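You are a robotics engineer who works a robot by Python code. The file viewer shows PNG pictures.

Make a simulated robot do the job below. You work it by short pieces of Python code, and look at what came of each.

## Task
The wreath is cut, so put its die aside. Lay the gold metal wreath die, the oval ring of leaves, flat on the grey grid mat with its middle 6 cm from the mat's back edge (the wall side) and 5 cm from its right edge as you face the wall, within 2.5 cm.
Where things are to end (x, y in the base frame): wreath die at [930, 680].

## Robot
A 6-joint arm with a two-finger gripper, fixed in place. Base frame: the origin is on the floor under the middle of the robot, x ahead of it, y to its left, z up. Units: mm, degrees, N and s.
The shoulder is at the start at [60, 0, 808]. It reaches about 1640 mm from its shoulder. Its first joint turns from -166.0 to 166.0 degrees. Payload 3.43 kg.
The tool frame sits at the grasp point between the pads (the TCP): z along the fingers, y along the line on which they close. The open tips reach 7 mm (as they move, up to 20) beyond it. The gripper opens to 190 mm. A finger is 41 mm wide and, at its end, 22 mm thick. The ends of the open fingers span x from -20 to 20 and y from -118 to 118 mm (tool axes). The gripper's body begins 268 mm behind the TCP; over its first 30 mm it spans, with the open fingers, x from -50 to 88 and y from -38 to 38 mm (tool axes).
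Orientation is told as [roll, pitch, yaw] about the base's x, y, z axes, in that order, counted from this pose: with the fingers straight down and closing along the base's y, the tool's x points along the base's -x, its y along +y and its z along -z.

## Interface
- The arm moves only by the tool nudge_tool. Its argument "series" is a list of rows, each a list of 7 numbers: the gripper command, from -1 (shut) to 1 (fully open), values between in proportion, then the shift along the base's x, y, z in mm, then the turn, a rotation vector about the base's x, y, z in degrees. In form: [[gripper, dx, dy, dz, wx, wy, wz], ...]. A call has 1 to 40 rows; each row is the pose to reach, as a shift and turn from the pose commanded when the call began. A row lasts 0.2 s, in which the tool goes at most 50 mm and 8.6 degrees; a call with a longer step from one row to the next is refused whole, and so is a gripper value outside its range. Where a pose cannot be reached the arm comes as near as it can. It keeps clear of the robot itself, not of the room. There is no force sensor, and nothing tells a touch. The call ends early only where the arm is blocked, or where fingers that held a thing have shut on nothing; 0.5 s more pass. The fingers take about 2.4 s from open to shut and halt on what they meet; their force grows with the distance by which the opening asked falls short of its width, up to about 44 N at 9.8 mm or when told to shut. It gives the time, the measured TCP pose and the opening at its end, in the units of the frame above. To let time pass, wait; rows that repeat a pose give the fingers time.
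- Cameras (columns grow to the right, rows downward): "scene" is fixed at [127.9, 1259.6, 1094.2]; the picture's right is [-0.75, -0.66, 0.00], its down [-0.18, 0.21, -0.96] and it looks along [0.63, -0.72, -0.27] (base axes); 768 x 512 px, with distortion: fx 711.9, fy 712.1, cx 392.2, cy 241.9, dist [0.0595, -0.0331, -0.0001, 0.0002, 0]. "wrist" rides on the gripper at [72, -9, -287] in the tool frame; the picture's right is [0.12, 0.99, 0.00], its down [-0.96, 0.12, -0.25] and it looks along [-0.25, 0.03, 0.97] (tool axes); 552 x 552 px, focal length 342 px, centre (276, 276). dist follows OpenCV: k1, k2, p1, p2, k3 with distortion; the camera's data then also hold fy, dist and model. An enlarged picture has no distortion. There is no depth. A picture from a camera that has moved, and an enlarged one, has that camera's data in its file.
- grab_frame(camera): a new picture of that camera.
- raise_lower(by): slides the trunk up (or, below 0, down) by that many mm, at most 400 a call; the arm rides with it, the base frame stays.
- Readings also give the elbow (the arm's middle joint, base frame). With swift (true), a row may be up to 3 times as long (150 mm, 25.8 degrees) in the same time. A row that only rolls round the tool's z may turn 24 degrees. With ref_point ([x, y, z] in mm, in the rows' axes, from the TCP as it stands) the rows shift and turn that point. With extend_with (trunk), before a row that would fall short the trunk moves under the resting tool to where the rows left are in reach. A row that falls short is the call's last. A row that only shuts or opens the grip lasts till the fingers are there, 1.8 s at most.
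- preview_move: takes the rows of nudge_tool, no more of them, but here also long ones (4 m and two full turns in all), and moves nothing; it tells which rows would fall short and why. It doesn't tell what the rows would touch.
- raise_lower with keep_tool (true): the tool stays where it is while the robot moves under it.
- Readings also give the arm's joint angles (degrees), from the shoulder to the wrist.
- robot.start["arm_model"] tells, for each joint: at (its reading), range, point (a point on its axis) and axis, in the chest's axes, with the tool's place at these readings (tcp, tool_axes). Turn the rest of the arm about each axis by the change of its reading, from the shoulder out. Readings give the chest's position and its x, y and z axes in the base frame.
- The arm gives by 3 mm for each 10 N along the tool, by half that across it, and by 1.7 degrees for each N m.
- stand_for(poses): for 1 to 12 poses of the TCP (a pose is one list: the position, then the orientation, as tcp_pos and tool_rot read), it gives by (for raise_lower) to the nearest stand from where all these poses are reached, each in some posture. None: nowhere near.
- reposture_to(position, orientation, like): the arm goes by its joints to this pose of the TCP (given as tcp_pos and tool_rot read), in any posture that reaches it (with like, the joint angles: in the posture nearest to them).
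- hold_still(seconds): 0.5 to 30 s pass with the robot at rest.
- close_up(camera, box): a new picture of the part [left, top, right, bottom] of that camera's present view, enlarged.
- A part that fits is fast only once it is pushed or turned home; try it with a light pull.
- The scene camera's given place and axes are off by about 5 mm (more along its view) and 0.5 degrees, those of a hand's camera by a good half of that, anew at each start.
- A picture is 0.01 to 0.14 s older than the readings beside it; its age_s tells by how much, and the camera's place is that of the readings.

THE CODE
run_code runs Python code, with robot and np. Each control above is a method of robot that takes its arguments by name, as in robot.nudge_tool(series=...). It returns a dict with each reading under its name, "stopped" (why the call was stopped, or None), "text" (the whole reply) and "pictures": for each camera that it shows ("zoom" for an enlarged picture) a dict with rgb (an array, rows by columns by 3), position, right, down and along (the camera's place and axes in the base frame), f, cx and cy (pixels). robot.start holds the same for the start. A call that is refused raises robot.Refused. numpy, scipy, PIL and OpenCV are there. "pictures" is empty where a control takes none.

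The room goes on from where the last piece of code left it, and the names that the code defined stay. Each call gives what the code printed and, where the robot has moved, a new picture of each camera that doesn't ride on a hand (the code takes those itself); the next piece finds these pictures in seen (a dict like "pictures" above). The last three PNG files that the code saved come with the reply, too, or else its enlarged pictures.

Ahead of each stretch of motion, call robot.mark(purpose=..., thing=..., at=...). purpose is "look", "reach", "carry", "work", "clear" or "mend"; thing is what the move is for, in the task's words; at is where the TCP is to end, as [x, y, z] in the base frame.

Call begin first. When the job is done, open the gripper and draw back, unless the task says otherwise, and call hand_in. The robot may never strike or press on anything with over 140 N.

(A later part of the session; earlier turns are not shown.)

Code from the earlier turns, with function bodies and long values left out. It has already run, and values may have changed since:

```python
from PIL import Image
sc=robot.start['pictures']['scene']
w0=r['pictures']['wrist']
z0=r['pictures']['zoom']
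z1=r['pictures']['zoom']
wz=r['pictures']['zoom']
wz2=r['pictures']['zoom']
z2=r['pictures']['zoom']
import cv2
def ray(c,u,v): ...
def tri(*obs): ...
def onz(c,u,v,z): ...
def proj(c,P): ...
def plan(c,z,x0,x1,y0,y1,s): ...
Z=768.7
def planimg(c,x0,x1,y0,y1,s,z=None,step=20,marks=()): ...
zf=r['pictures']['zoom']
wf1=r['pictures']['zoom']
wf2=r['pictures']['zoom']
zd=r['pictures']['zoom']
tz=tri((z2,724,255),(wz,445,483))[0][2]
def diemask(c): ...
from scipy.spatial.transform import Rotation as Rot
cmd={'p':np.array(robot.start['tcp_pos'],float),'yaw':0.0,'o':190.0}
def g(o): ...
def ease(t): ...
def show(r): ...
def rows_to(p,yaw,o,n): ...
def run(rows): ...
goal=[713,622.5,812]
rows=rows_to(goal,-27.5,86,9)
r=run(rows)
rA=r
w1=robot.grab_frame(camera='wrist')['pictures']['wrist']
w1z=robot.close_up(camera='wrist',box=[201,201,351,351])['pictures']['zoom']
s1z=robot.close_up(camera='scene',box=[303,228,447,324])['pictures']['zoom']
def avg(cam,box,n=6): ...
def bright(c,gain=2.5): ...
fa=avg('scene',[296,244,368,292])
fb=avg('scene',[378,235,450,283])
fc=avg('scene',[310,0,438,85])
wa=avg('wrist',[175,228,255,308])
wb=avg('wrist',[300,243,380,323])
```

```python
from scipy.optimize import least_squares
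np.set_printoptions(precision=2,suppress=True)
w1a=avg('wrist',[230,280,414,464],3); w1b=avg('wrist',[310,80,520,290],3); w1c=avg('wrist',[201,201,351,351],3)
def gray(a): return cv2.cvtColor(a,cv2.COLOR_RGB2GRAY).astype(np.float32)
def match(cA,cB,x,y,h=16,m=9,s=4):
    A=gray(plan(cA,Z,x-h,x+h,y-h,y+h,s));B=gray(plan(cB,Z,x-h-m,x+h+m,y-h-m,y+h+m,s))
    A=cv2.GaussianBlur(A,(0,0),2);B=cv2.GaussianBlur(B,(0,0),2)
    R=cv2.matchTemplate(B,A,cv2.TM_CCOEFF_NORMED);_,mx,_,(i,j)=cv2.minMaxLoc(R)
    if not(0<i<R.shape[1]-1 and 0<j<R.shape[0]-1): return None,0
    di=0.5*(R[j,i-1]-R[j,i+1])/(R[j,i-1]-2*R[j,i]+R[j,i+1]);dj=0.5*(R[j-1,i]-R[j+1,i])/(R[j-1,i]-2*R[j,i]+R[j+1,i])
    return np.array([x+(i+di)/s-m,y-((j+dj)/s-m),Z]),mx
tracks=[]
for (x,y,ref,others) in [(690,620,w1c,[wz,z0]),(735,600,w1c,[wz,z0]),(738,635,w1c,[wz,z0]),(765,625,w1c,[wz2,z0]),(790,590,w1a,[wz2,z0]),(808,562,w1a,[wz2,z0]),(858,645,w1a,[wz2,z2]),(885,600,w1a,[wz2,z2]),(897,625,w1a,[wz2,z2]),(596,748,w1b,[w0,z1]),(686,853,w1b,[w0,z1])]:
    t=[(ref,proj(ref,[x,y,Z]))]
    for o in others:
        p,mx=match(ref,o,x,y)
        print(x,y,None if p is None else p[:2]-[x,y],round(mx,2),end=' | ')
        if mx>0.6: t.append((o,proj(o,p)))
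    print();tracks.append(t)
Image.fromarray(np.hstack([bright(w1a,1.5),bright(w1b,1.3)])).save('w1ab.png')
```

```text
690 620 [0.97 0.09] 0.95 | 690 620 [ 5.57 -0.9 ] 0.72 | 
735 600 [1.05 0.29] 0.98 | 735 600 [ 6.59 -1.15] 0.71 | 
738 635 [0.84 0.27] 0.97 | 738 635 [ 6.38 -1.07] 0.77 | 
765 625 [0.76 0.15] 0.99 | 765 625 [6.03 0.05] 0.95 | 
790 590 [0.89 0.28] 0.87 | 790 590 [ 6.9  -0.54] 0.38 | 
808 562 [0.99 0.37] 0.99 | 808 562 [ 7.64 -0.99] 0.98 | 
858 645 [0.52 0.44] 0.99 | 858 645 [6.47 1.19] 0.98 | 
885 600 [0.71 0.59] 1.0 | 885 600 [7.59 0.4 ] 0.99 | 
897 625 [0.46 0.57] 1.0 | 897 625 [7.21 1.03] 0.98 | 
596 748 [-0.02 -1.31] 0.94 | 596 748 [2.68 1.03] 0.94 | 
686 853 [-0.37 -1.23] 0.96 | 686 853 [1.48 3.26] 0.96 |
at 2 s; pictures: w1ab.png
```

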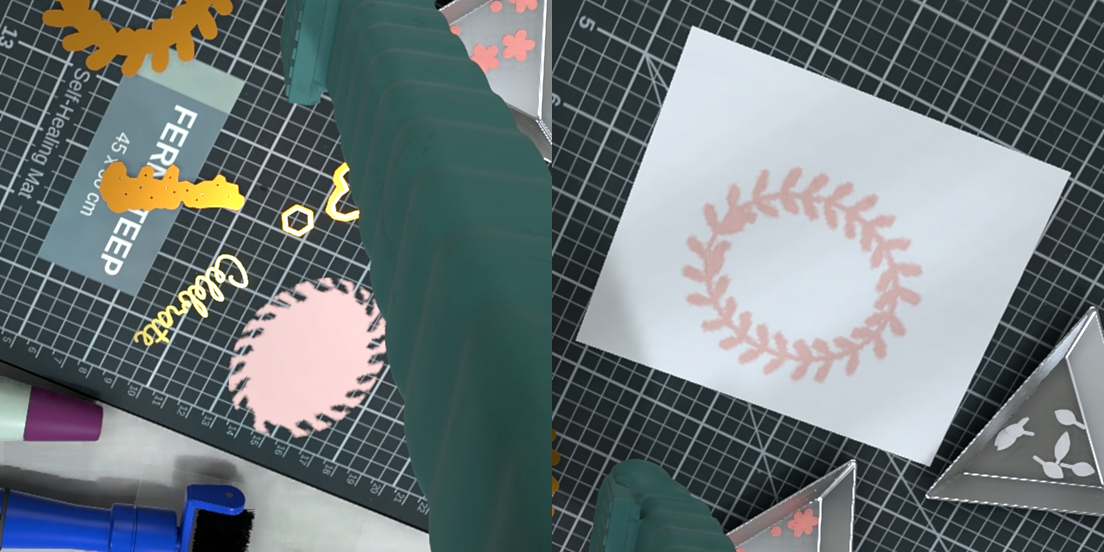

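```python
R0=np.diag([-1.,1,-1])
def toolR(rot): return Rot.from_euler('xyz',rot,degrees=True).as_matrix()@R0
def is_scene(c): return abs(c['position'][1]-1259.6)<1
def corr(c,x):
    e=x[0:6] if is_scene(c) else x[6:12]
    A=np.stack([c['right'],c['down'],c['along']],1)
    A2=A@Rot.from_rotvec(np.radians(e[3:])).as_matrix()
    d=dict(c);d['position']=c['position']+A@e[:3];d['right'],d['down'],d['along']=A2.T;return d
pads=[(robot.start,0,[(-1,-1,zf,517,178),(-1,-1,wf1,339,430),(1,-1,zf,630,184),(1,-1,wf1,349,170),(1,1,zf,271,231),(1,1,wf2,193,186),(-1,1,wf2,137,438)]),
      (rA,1,[(-1,-1,fb,205,58),(1,-1,fb,320,137),(-1,-1,wa,325,509),(1,-1,wa,357,196),(1,1,fa,518,121),(1,1,wb,231,180),(-1,1,wb,179,491)])]
def res(x):
    r=[x[0:3]/[5,5,8],x[3:6]/0.5,x[6:9]/[3,3,4],x[9:12]/0.3]
    zm=x[12];a=x[13];bc=x[14:18].reshape(2,2);pts=x[18:].reshape(-1,2)
    for i,t in enumerate(tracks):
        P=[*pts[i],zm+(0.8 if i in(0,1,2,4) else 0.3 if i>5 else 0)]
        for c,uv in t:
            r.append((proj(corr(c,x),P)-uv)/c['f']*np.linalg.norm(P-c['position'])/0.3)
    for rd,k,obs in pads:
        for sx,sy,c,u,v in obs:
            P=np.array(rd['tcp_pos'])+toolR(rd['tool_rot'])@[sx*a,sy*bc[k,0],bc[k,1]]
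            r.append((proj(corr(c,x),P)-[u,v])/c['f']*np.linalg.norm(P-c['position'])/0.4)
    return np.concatenate(r)
x0=np.concatenate([np.zeros(12),[Z,18,86,-35,40,-25],np.array([onz(t[0][0],*t[0][1],Z)[:2] for t in tracks]).ravel()])
S=least_squares(res,x0);X=S.x;sd=np.sqrt(np.diag(np.linalg.inv(S.jac.T@S.jac)))
print(X[:18]);print(sd[:18]);print(np.sqrt(np.mean(S.fun**2)))
print(S.fun[-28:])
# silhouettes in tool frame, on plane x=const
def ontool(c,u,v,rd,xt):
    o,d=ray(corr(c,X),u,v);Rm=toolR(rd['tool_rot']);o=Rm.T@(o-rd['tcp_pos']);d=Rm.T@d
    return o+d*(xt-o[0])/d[0]
for uv in [(519,121),(505,330),(500,400),(497,435),(485,460),(465,477),(440,485),(405,489),(360,482),(315,460),(275,410),(240,390)]:
    print(uv,ontool(fa,*uv,rA,15))
for uv in [(232,330),(240,360),(258,384),(300,413),(350,447),(375,459),(400,462),(440,456),(480,432),(510,405),(545,360)]:
    print(uv,ontool(fb,*uv,rA,15),ontool(fb,*uv,rA,-15))
print('pivots',ontool(fc,254,335,rA,22),ontool(fc,514,330,rA,22))
```

```text
[  5.64  -3.31   6.04  -0.21  -0.04   0.2   -1.94  -2.18  -2.03  -0.05
   0.36  -0.16 771.36  18.42  87.06 -38.97  41.43 -31.41]
[1.5  3.07 1.46 0.06 0.09 0.06 0.29 0.81 3.04 0.05 0.05 0.07 3.14 0.13
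 0.26 3.12 0.17 3.13]
0.7437866104708786
[-0.47 -0.35  0.88  0.28 -0.78  0.3   1.49 -0.05  0.49  0.67  1.4   0.94
  1.8   0.17  0.33 -0.37  0.72 -0.22 -0.43  0.29 -1.67 -0.16  1.62  0.23
 -0.77 -0.2  -0.71 -1.03]
(519, 121) [ 15.    40.87 -30.49]
(505, 330) [15.   43.28 -5.62]
(500, 400) [15.   44.13  2.78]
(497, 435) [15.   44.61  6.99]
(485, 460) [15.   46.15  9.84]
(465, 477) [15.   48.62 11.57]
(440, 485) [15.   51.65 12.13]
(405, 489) [15.   55.85 12.02]
(360, 482) [15.   61.18 10.42]
(315, 460) [15.   66.42  7.01]
(275, 410) [15.   70.91  0.34]
(240, 390) [15.   74.92 -2.61]
(232, 330) [ 15.   -31.24  -7.76] [-15.   -43.28   2.78]
(240, 360) [ 15.   -32.24  -3.9 ] [-15.   -44.32   6.79]
(258, 384) [ 15.   -34.53  -0.6 ] [-15.   -46.69  10.21]
(300, 413) [ 15.   -39.91   3.74] [-15.   -52.28  14.72]
(350, 447) [ 15.   -46.36   8.88] [-15.   -58.97  20.05]
(375, 459) [ 15.   -49.61  10.84] [-15.   -62.34  22.08]
(400, 462) [ 15.   -52.87  11.65] [-15.   -65.73  22.93]
(440, 456) [ 15.   -58.1   11.59] [-15.   -71.16  22.87]
(480, 432) [ 15.   -63.35   9.24] [-15.   -76.6   20.43]
(510, 405) [ 15.   -67.29   6.33] [-15.   -80.69  17.41]
(545, 360) [ 15.   -71.88   1.21] [-15.   -85.46  12.1 ]
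pivots [  22.     27.25 -264.69] [  22.    -25.04 -264.66]
at 2 s; pictures: none, as the robot has not moved
```

```python
e1=avg('scene',[400,385,472,433]);e2=avg('scene',[80,398,152,446])
Image.fromarray(np.hstack([bright(e2,2.2),bright(e1,2.2)])).save('e.png')
e3=avg('wrist',[160,340,280,460]);e4=avg('wrist',[290,390,390,490]);e5=avg('wrist',[190,100,330,240])
Image.fromarray(np.hstack([bright(e3,2),bright(e4,2),bright(e5,2)])).save('e2.png')
e6=avg('scene',[0,130,450,430]);Image.fromarray(bright(e6,1.6)).resize((1536,1024),Image.LANCZOS).save('e3.png')
```

```text
at 2 s; pictures: e.png, e2.png, e3.png
```

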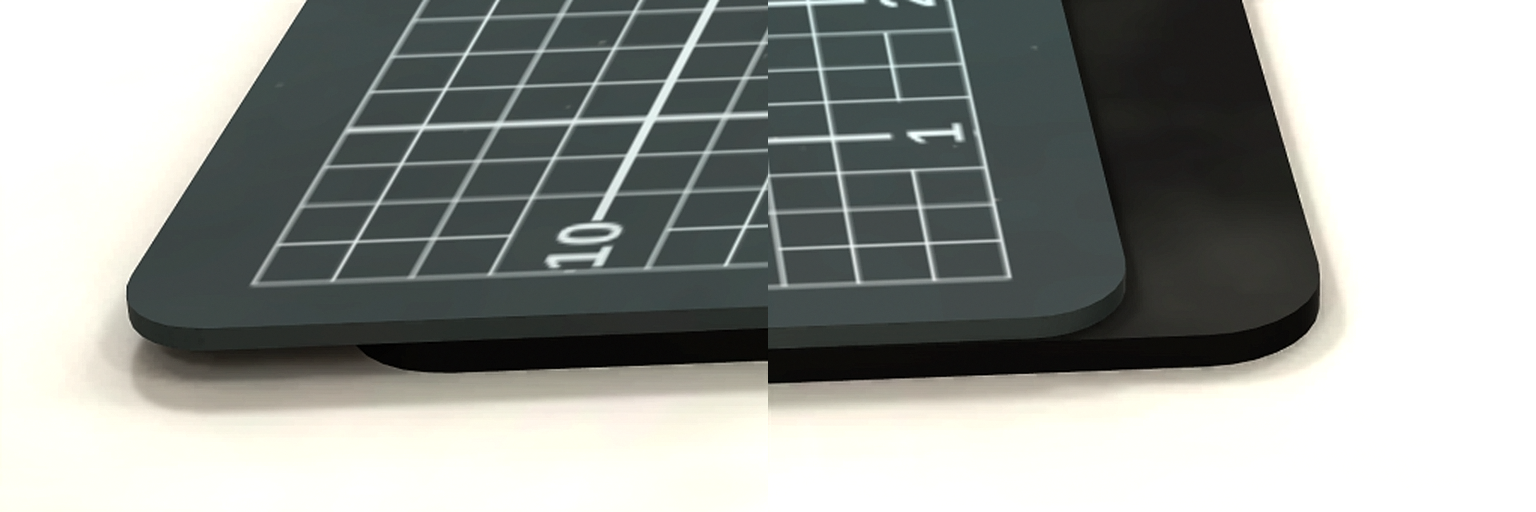

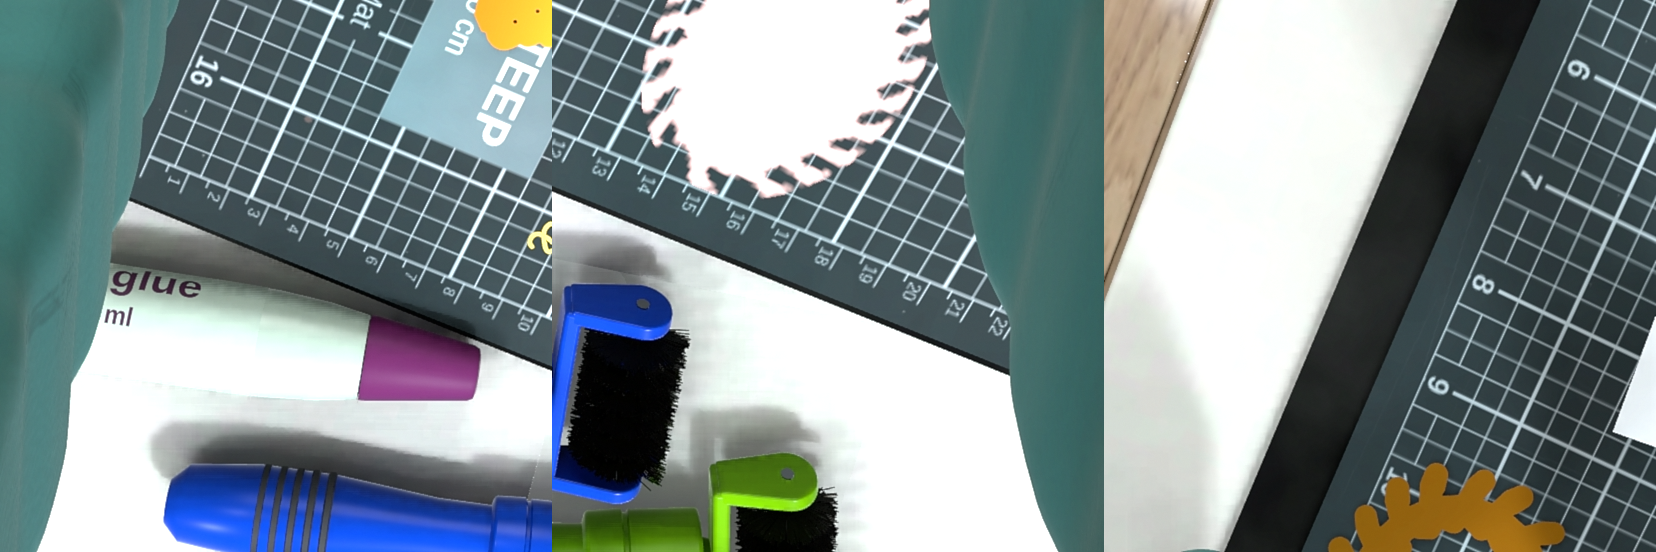

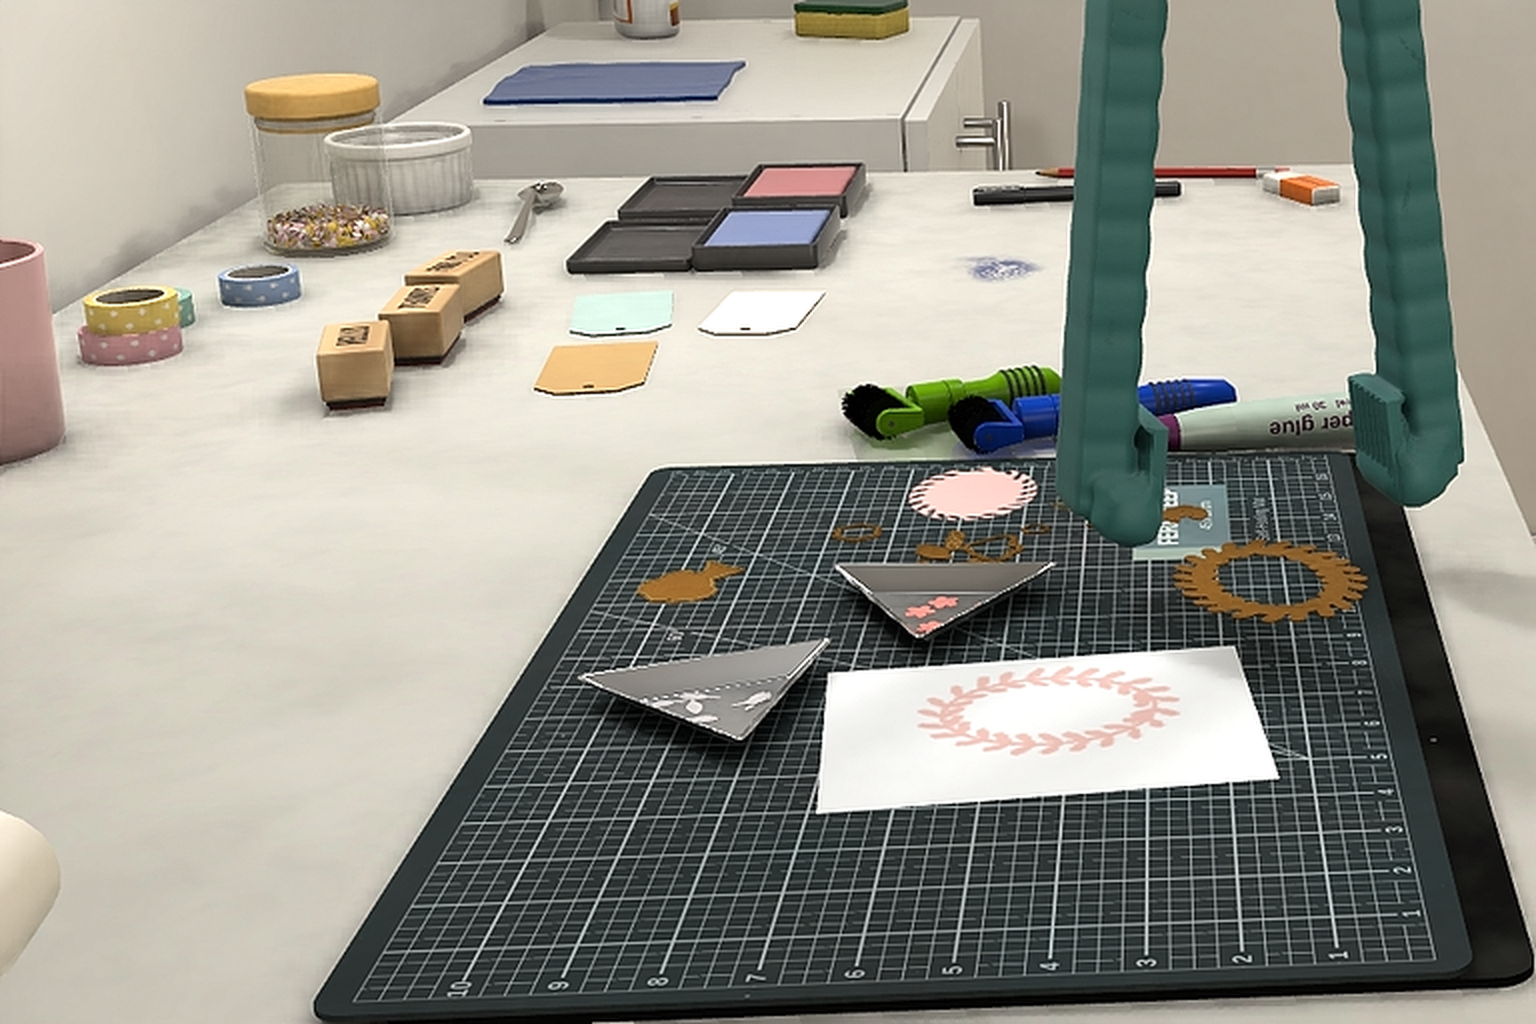

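```python
S=least_squares(lambda x:np.append(res(x),(x[12]-765.5)/0.2),X);X=S.x;print(X[:18])
Z=X[12]
def C(c): return corr(c,X)
def dieoutline(c,z):
    P=np.array([onz(C(c),u,v,z)[:2] for u,v in diemask(c)])
    H=cv2.convexHull(P.astype(np.float32))[:,0];m=cv2.moments(H)
    return P,np.array([m['m10'],m['m01']])/m['m00'],cv2.fitEllipse(H)
P0,c0,el=dieoutline(w1c,Z+1);print(c0,el)
print(dieoutline(zd,Z+1)[1:]);print(dieoutline(wz,Z+1)[1:])
print('mat edge',[onz(C(e5),u,v,Z) for u,v in [(435,0),(195,545)]])
print('black edge',[onz(C(e5),u,v,Z-2) for u,v in [(353,0),(123,545)]])
print('table edge',[onz(C(e5),u,v,Z-5) for u,v in [(114,0),(0,295)]],[onz(C(w0),u/2,v/2,Z-5) for u,v in [(275,778),(1100,158)]],[onz(C(sc),u,v,Z-5) for u,v in [(404,179),(549,511)]])
for uv in [(500,400),(485,460),(440,485),(405,489),(360,482)]: print(uv,ontool(fa,*uv,rA,10))
Image.fromarray(np.hstack([planimg(C(w0),540,800,460,720,3),planimg(C(sc),540,800,460,720,3)])).save('p0.png')
t1=avg('scene',[400,260,520,340]);Image.fromarray(bright(t1,1.6)).save('t1.png')
t2=avg('wrist',[140,170,232,262]);Image.fromarray(bright(t2,1.3)).save('t2.png')
```

```text
[  5.67   2.08   7.36  -0.22  -0.04   0.19  -1.92  -3.58   3.51  -0.04
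   0.35  -0.17 765.52  18.43  87.07 -33.24  41.43 -25.62]
[709.51 623.56] ((709.56494140625, 623.5960083007812), (71.16529846191406, 87.90066528320312), 60.29314422607422)
(array([709.3 , 623.39]), ((709.213623046875, 623.3438720703125), (71.49449920654297, 88.77804565429688), 60.011878967285156))
(array([709.86, 623.11]), ((709.7778930664062, 623.4780883789062), (71.51339721679688, 88.34586334228516), 60.42086410522461))
mat edge [array([581.07, 693.75, 765.52]), array([674.57, 599.04, 765.52])]
black edge [array([574.33, 676.98, 763.52]), array([668.62, 582.29, 763.52])]
table edge [array([555.04, 627.08, 760.52]), array([604.18, 577.37, 760.52])] [array([896.93, 288.91, 760.52]), array([371.27, 811.81, 760.52])] [array([1216.62,  -33.77,  760.52]), array([335.66, 844.28, 760.52])]
(500, 400) [10.   42.63 10.42]
(485, 460) [10.   44.66 17.52]
(440, 485) [10.   50.19 19.83]
(405, 489) [10.   54.42 19.73]
(360, 482) [10.   59.79 18.11]
at 2 s; pictures: p0.png, t1.png, t2.png
```

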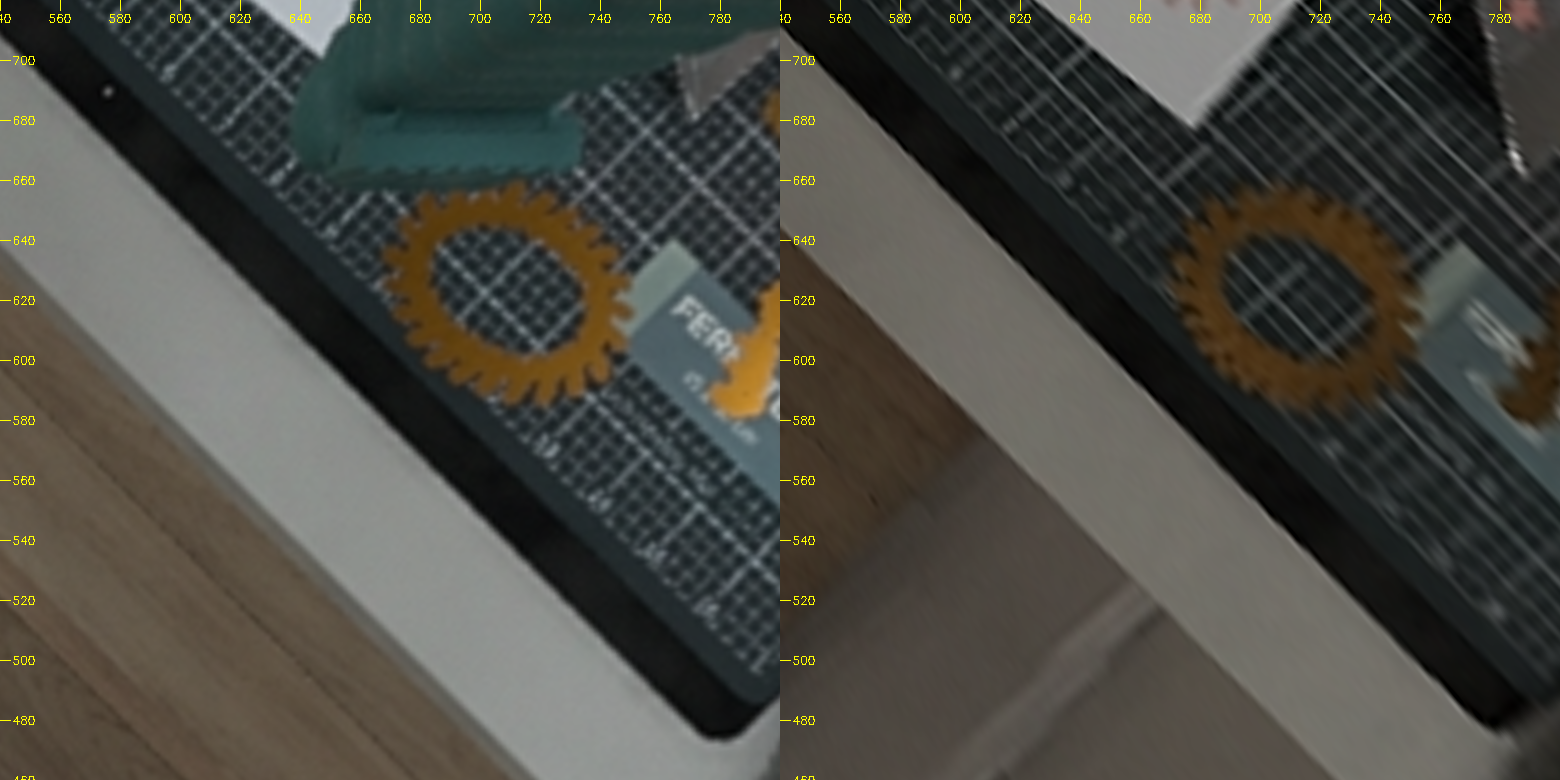

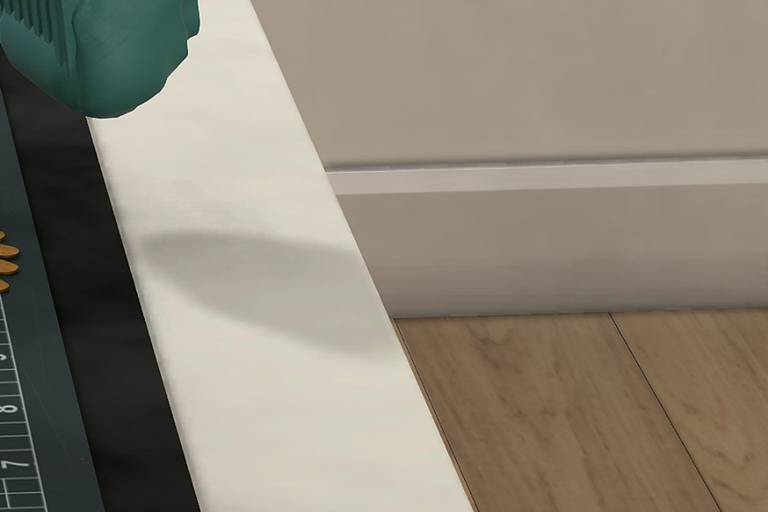

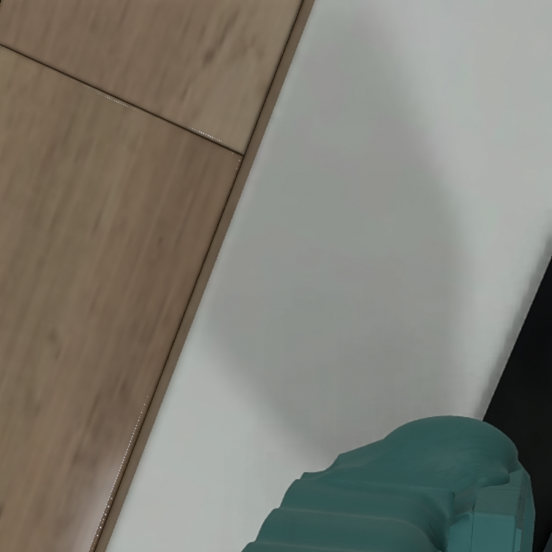

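```python
goal=cmd['p']+[-3.1,0.9,-25.0]
robot.mark(purpose='reach',thing='wreath die',at=[709.5,623.5,785])
r=run(rows_to(goal,-27.5,77,6)); rB=r
def look(n=3,sbox=[303,250,447,346],wbox=[201,201,351,351]):
    global sz,wzz
    sz=avg('scene',sbox,n);wzz=avg('wrist',wbox,n)
    Image.fromarray(bright(sz,1.8)).resize((1536,1024),Image.LANCZOS).save('s.png')
    Image.fromarray(bright(wzz,1.6)).resize((1104,1104),Image.LANCZOS).save('w.png')
    print('cmd',cmd,'cam',wzz['position'])
look()
sB,wB=sz,wzz
print(dieoutline(wzz,Z+1)[1:])
```

```text
{'time': 3.9, 'tcp_pos': [711.4, 622.5, 785.6], 'tool_rot': [-0.1, -0.1, -27.4], 'opening': 77.3, 'stopped': None}
cmd {'p': array([709.9, 623.4, 787. ]), 'yaw': -27.5, 'o': 77.0} cam [ 643.4  646.7 1071.9]
(array([708.79, 623.57]), ((708.7601318359375, 623.6761474609375), (70.85113525390625, 87.4630126953125), 61.022247314453125))
at 4 s; pictures: scene, s.png, w.png
```

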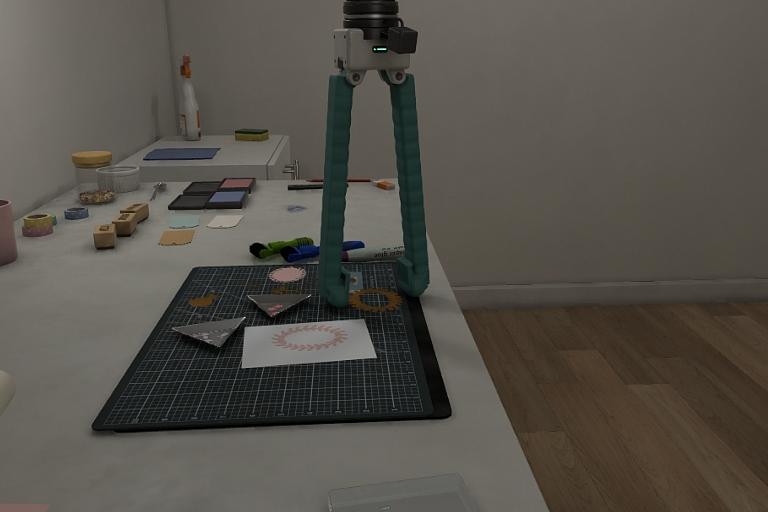

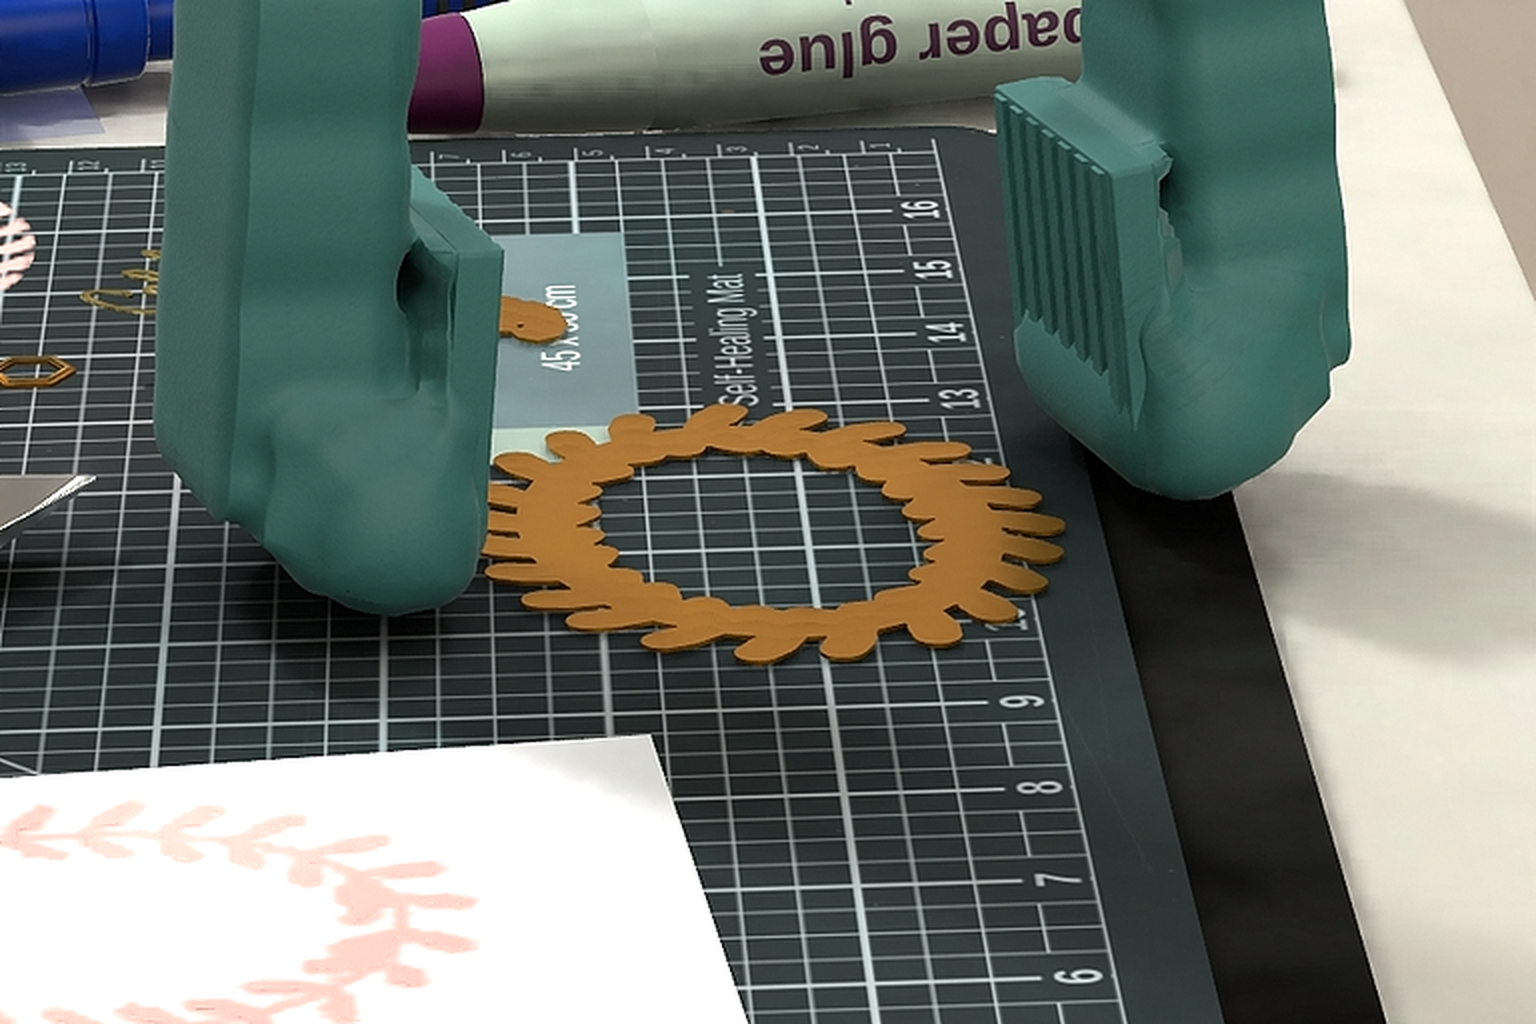

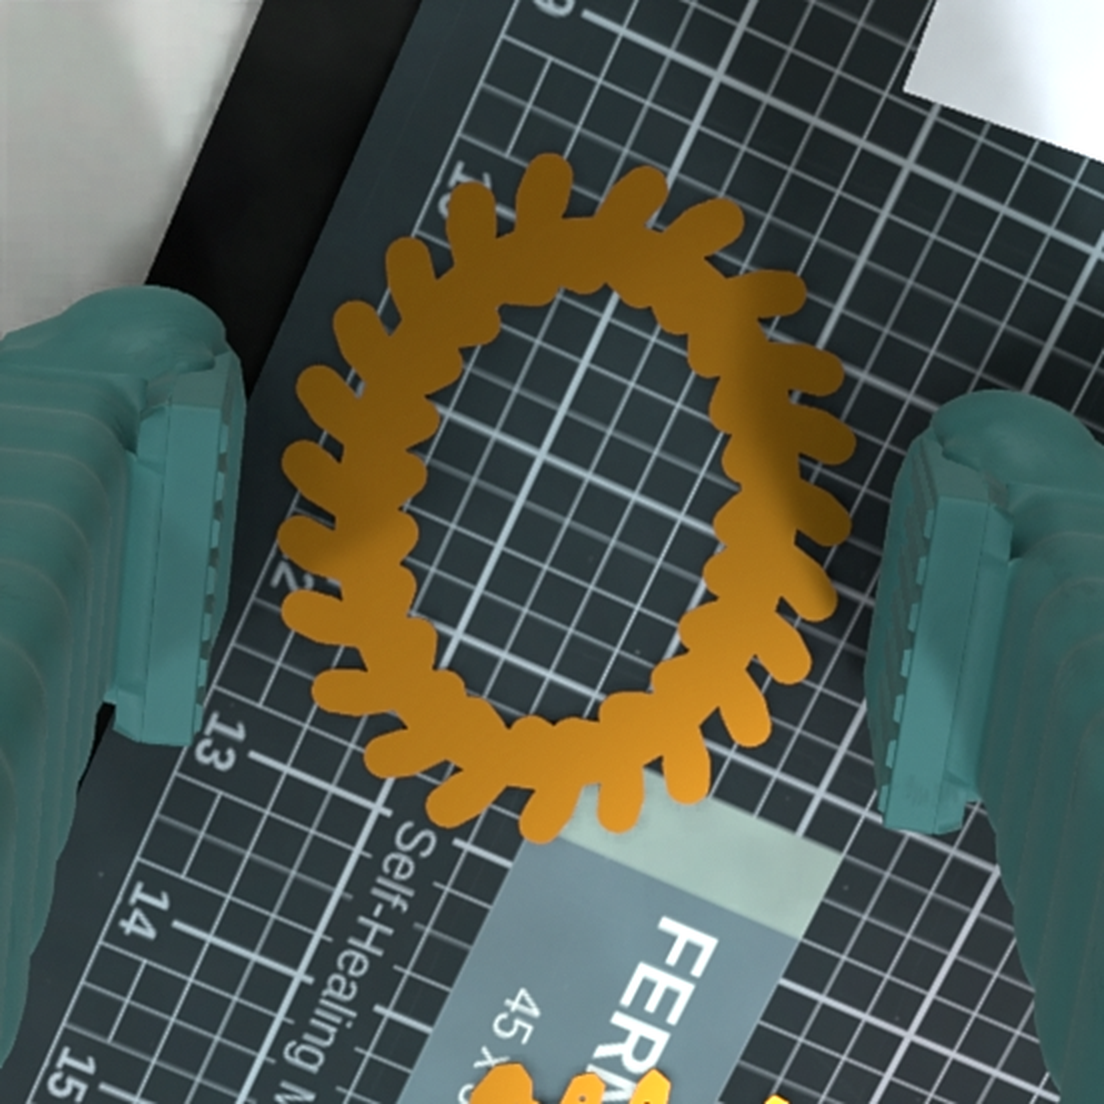

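```python
def padcorner(o):
    # pad top corner (y,z) in the tool frame for an opening
    ang=np.radians(3.75+(o-85.9)*11.37/104*0.985)
    return 26.1+233.8*np.sin(ang), -258.92+233.8*np.cos(ang)
def tipcentre(o):
    ang=np.radians(6.0+(o-85.9)*11.37/104*0.985)
    return 26.1+268*np.sin(ang), -258.92+268*np.cos(ang)
RA=toolR(rA['tool_rot']);cA=C(w1c)
camT=RA.T@(cA['position']-rA['tcp_pos']);camR=RA.T@np.stack([cA['right'],cA['down'],cA['along']],1)
def wcam(c,p,rot):
    Rm=toolR(rot);d=dict(c);d['position']=np.array(p)+Rm@camT;d['right'],d['down'],d['along']=(Rm@camR).T;return d
def truepose(rd,sobs,verbose=False):
    c=avg('wrist',[130,130,422,422],2);cc=wcam(c,rd['tcp_pos'],rd['tool_rot']);obs=[]
    for x,y,ref in [(790,590,w1a),(808,562,w1a),(775,625,w1c),(835,600,w1a),(858,635,w1a),(596,748,w1b),(678,680,w1b),(686,850,w1b),(690,770,w1b),(660,750,w1b),(620,700,w1b)]:
        p,mx=match(C(ref),cc,x,y,m=5)
        if verbose: print(x,y,p,mx)
        if mx>0.85: obs.append(([x,y,Z],proj(cc,p)))
    b,cz=padcorner(rd['opening'])
    def f(q):
        k=wcam(c,q[:3],q[3:]);r=[(q[:3]-rd['tcp_pos'])/1.0,(q[3:]-rd['tool_rot'])/0.2]
        r+=[(proj(k,P)-uv)/0.3 for P,uv in obs]
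        for sx,sy,s,u,v in sobs: r.append((proj(C(s),q[:3]+toolR(q[3:])@[sx*18.43,sy*b,cz])-[u,v])/1.2)
        return np.concatenate(r)
    s=least_squares(f,np.r_[rd['tcp_pos'],rd['tool_rot']]);print('pose',s.x,'n',len(obs),'rms',np.sqrt(np.mean(s.fun**2)).round(2),'tip z',(s.x[2]-tipcentre(rd['opening'])[1]-11).round(2))
    return s.x
print([ (o,np.round(tipcentre(o),2)) for o in (190,86,77,70,58,30,0)])
q=truepose(rB,[(-1,-1,sB,995/2,92/2),(1,-1,sB,1111/2,175/2),(1,1,sB,503/2,252/2)],True)
print(C(w1c)['position'])
for sx,sy,u,v in [(-1,-1,1004,131),(1,-1,1120,210),(1,1,445,292)]:
    b,cz=padcorner(85.9);print(2*proj(C(s1z),rA['tcp_pos']+RA@[sx*18.43,sy*b,cz]),u,v)
```

```text
[(190, array([105.4 ,  -2.92])), (86, array([54.16,  7.61])), (77, array([49.65,  8.04])), (70, array([46.14,  8.33])), (58, array([40.11,  8.71])), (30, array([26.01,  9.08])), (0, array([10.9 ,  8.65]))]
790 590 [790.84 590.5  765.52] 0.9863508343696594
808 562 [808.82 562.54 765.52] 0.9953466653823853
775 625 [775.81 625.46 765.52] 0.9950754642486572
835 600 [835.74 600.5  765.52] 0.9934320449829102
858 635 [858.45 635.03 765.52] 0.9486727714538574
596 748 None 0
678 680 [679.05 680.38 765.52] 0.9613110423088074
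686 850 None 0
690 770 None 0
660 750 [661.02 750.23 765.52] 0.9966459274291992
620 700 None 0
pose [710.33 622.07 785.9    0.07  -0.15 -27.37] n 7 rms 0.63 tip z 766.87
[ 643.98  647.01 1091.72]
[1005.45  131.32] 1004 131
[1121.89  210.91] 1120 210
[449.7  292.58] 445 292
at 4 s; pictures: 118_zoom.png, 119_zoom.png
```

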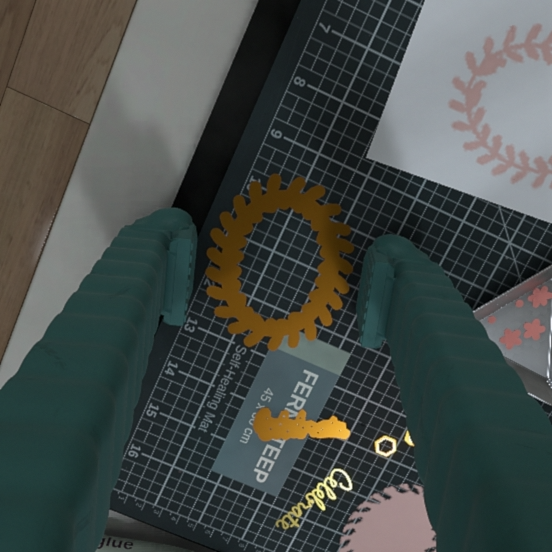

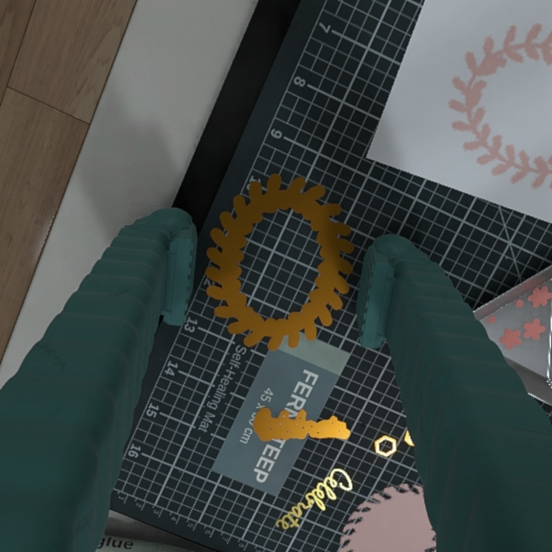

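```python
robot.mark(purpose='reach',thing='wreath die',at=[709.7,623.5,785])
r=run([[g(77),-0.2,0.4,-1,0,0,0],[g(72),-0.3,0.6,-2,0,0,0],[g(64),-0.3,0.6,-2.5,0,0,0],[g(64),-0.3,0.6,-2.5,0,0,0]]);rC=r
print(r['joint angles'],rB['joint angles'])
look();sC,wC=sz,wzz
```

```text
{'time': 5.2, 'tcp_pos': [710.5, 622.7, 784.4], 'tool_rot': [-0.1, -0.1, -27.4], 'opening': 64.1, 'stopped': None}
[-43.8, 32.3, 0.0, 83.5, 0.0, 64.2, 71.2] [-43.7, 32.3, 0.0, 83.5, 0.0, 64.2, 71.1]
cmd {'p': array([709.6, 624. , 784.5]), 'yaw': -27.5, 'o': 64.0} cam [ 642.8  648.3 1072.9]
at 5 s; pictures: scene, s.png, w.png
```

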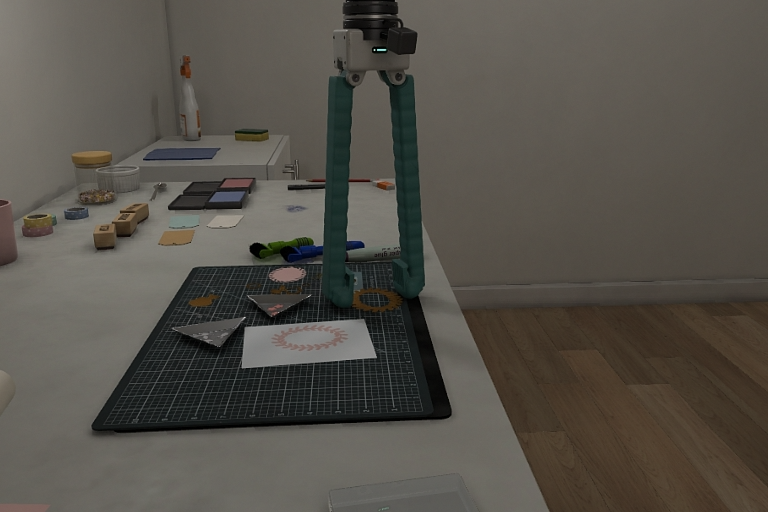

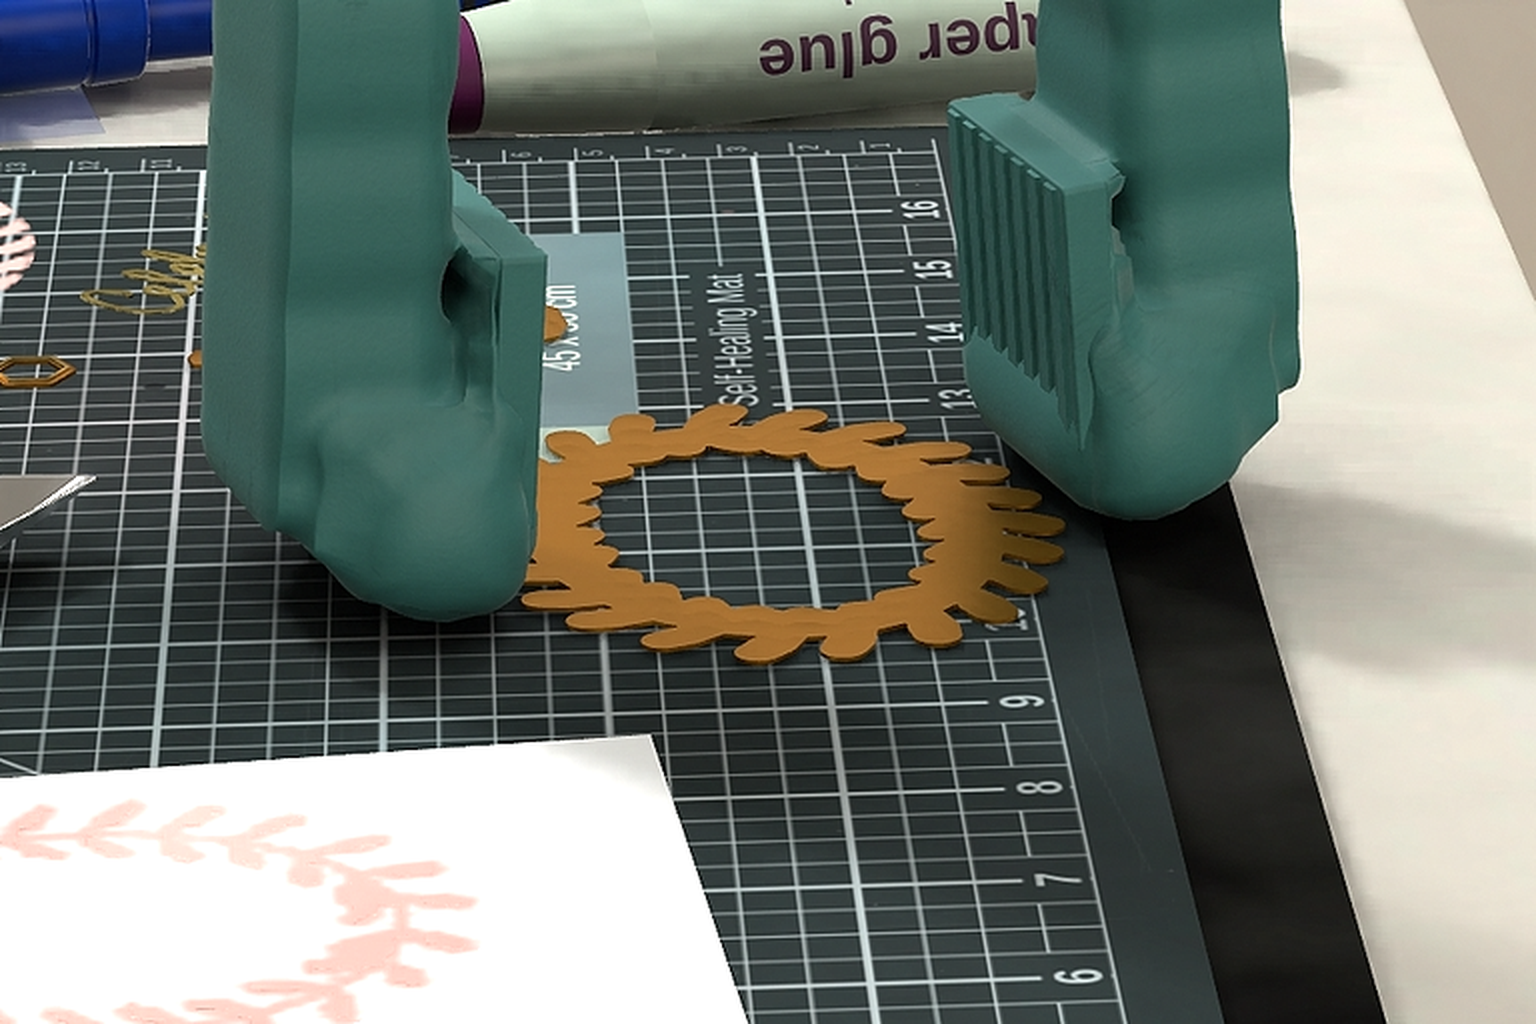

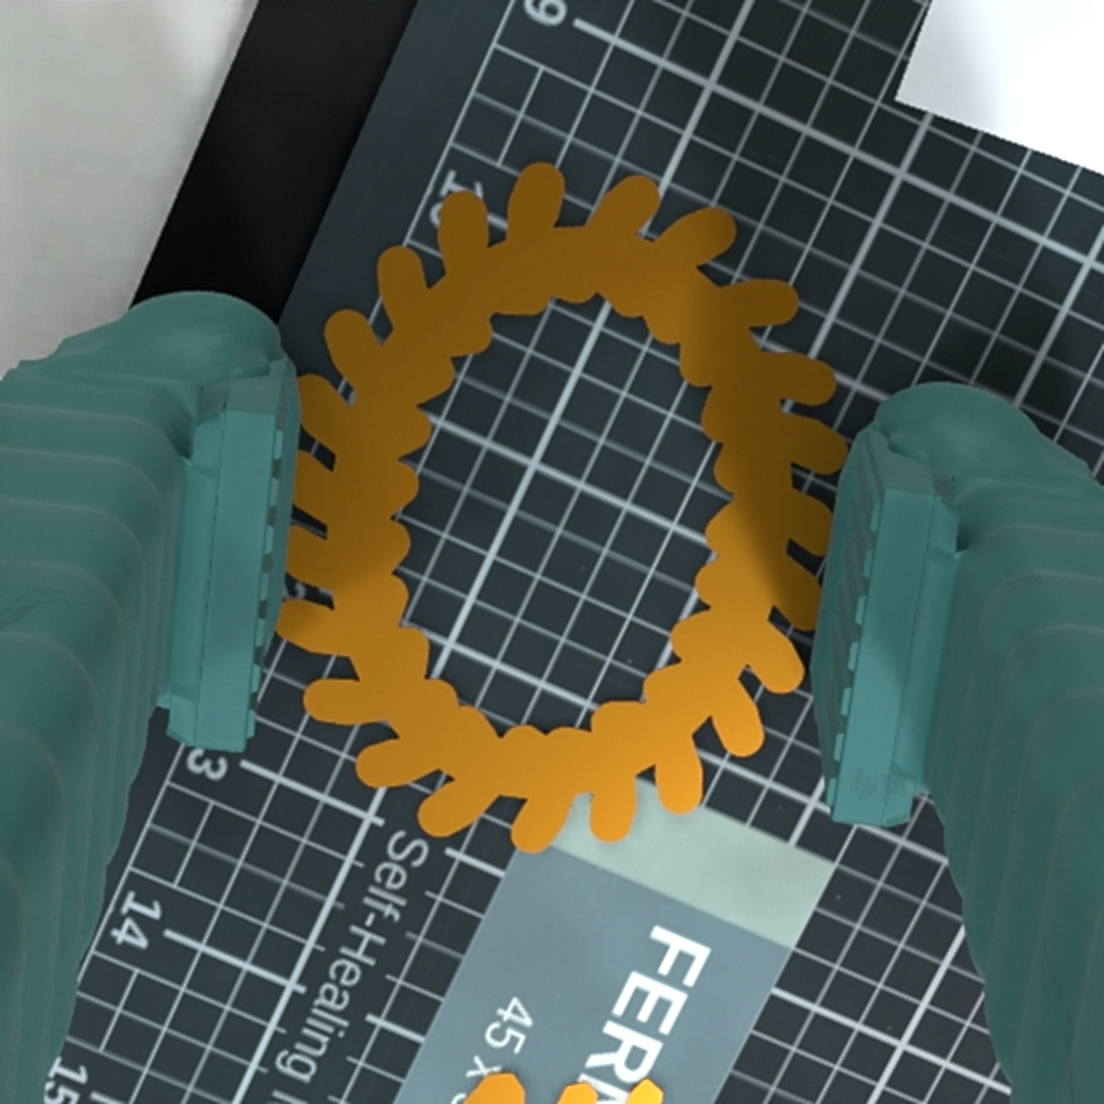

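```python
q=truepose(rC,[(-1,-1,sC,947/2,107/2),(1,-1,sC,1062/2,191/2),(1,1,sC,546/2,257/2)])
# how far the fingers' tips sank, by template matching in the scene pictures
def shift(a,b,box,m=45):
    x0,y0,x1,y1=box;A=gray(a['rgb'])[y0:y1,x0:x1];B=gray(b['rgb'])[y0-m:y1+m,x0-m:x1+m]
    R=cv2.matchTemplate(B,A,cv2.TM_CCOEFF_NORMED);_,mx,_,(i,j)=cv2.minMaxLoc(R)
    di=0.5*(R[j,i-1]-R[j,i+1])/(R[j,i-1]-2*R[j,i]+R[j,i+1]);dj=0.5*(R[j-1,i]-R[j+1,i])/(R[j-1,i]-2*R[j,i]+R[j+1,i])
    return round(i+di-m,2),round(j+dj-m,2),round(mx,2)
print(shift(sB,sC,(180,128,248,220)),shift(sB,sC,(512,55,600,150)))
Image.fromarray(bright(sC,1.8)).save('s.png')
```

```text
pose [709.76 623.33 785.24  -0.02  -0.11 -27.39] n 6 rms 0.46 tip z 765.71
(np.float32(22.79), np.float32(3.1), 0.94) (np.float32(-24.15), np.float32(8.19), 0.95)
at 5 s; pictures: s.png
```

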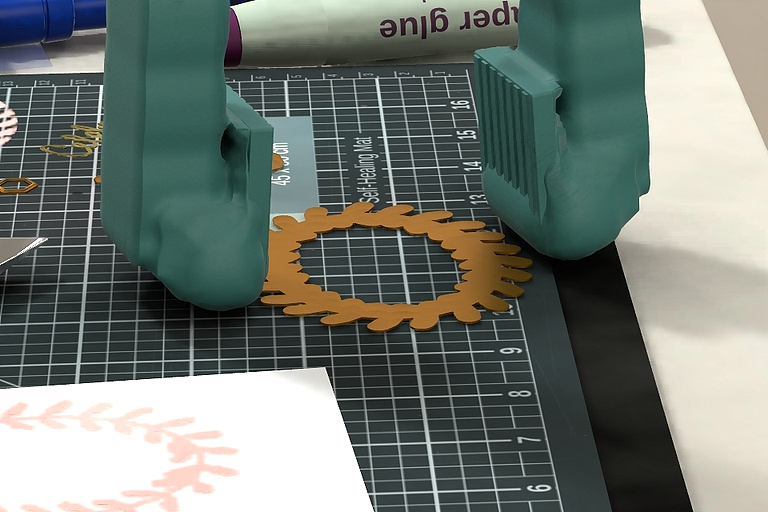

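```python
r=run([[g(60),0,0,-1,0,0,0],[g(56),0,0,-1.5,0,0,0],[g(51),0,0,-1.5,0,0,0],[g(51),0,0,-1.5,0,0,0]]);rD=r
look();sD,wD=sz,wzz
print(shift(sC,sD,(203,131,268,223)),shift(sC,sD,(488,63,576,158)),shift(sC,sD,(340,200,450,335)))
print(shift(wC,wD,(230,70,370,140),20),shift(wC,wD,(230,190,330,320),20))
```

```text
{'time': 6.7, 'tcp_pos': [710.4, 623.3, 785.1], 'tool_rot': [0.0, 0.1, -27.5], 'opening': 51.3, 'stopped': None}
cmd {'p': array([709.6, 624. , 783. ]), 'yaw': -27.5, 'o': 51.0} cam [ 643.3  647.7 1071.6]
(np.float32(24.9), np.float32(-5.74), 0.98) (np.float32(-21.78), np.float32(-0.2), 0.95) (np.float32(0.33), np.float32(-0.03), 0.96)
(np.float32(0.78), np.float32(-1.12), 0.94) (np.float32(0.94), np.float32(-1.41), 0.98)
at 7 s; pictures: scene, s.png, w.png
```

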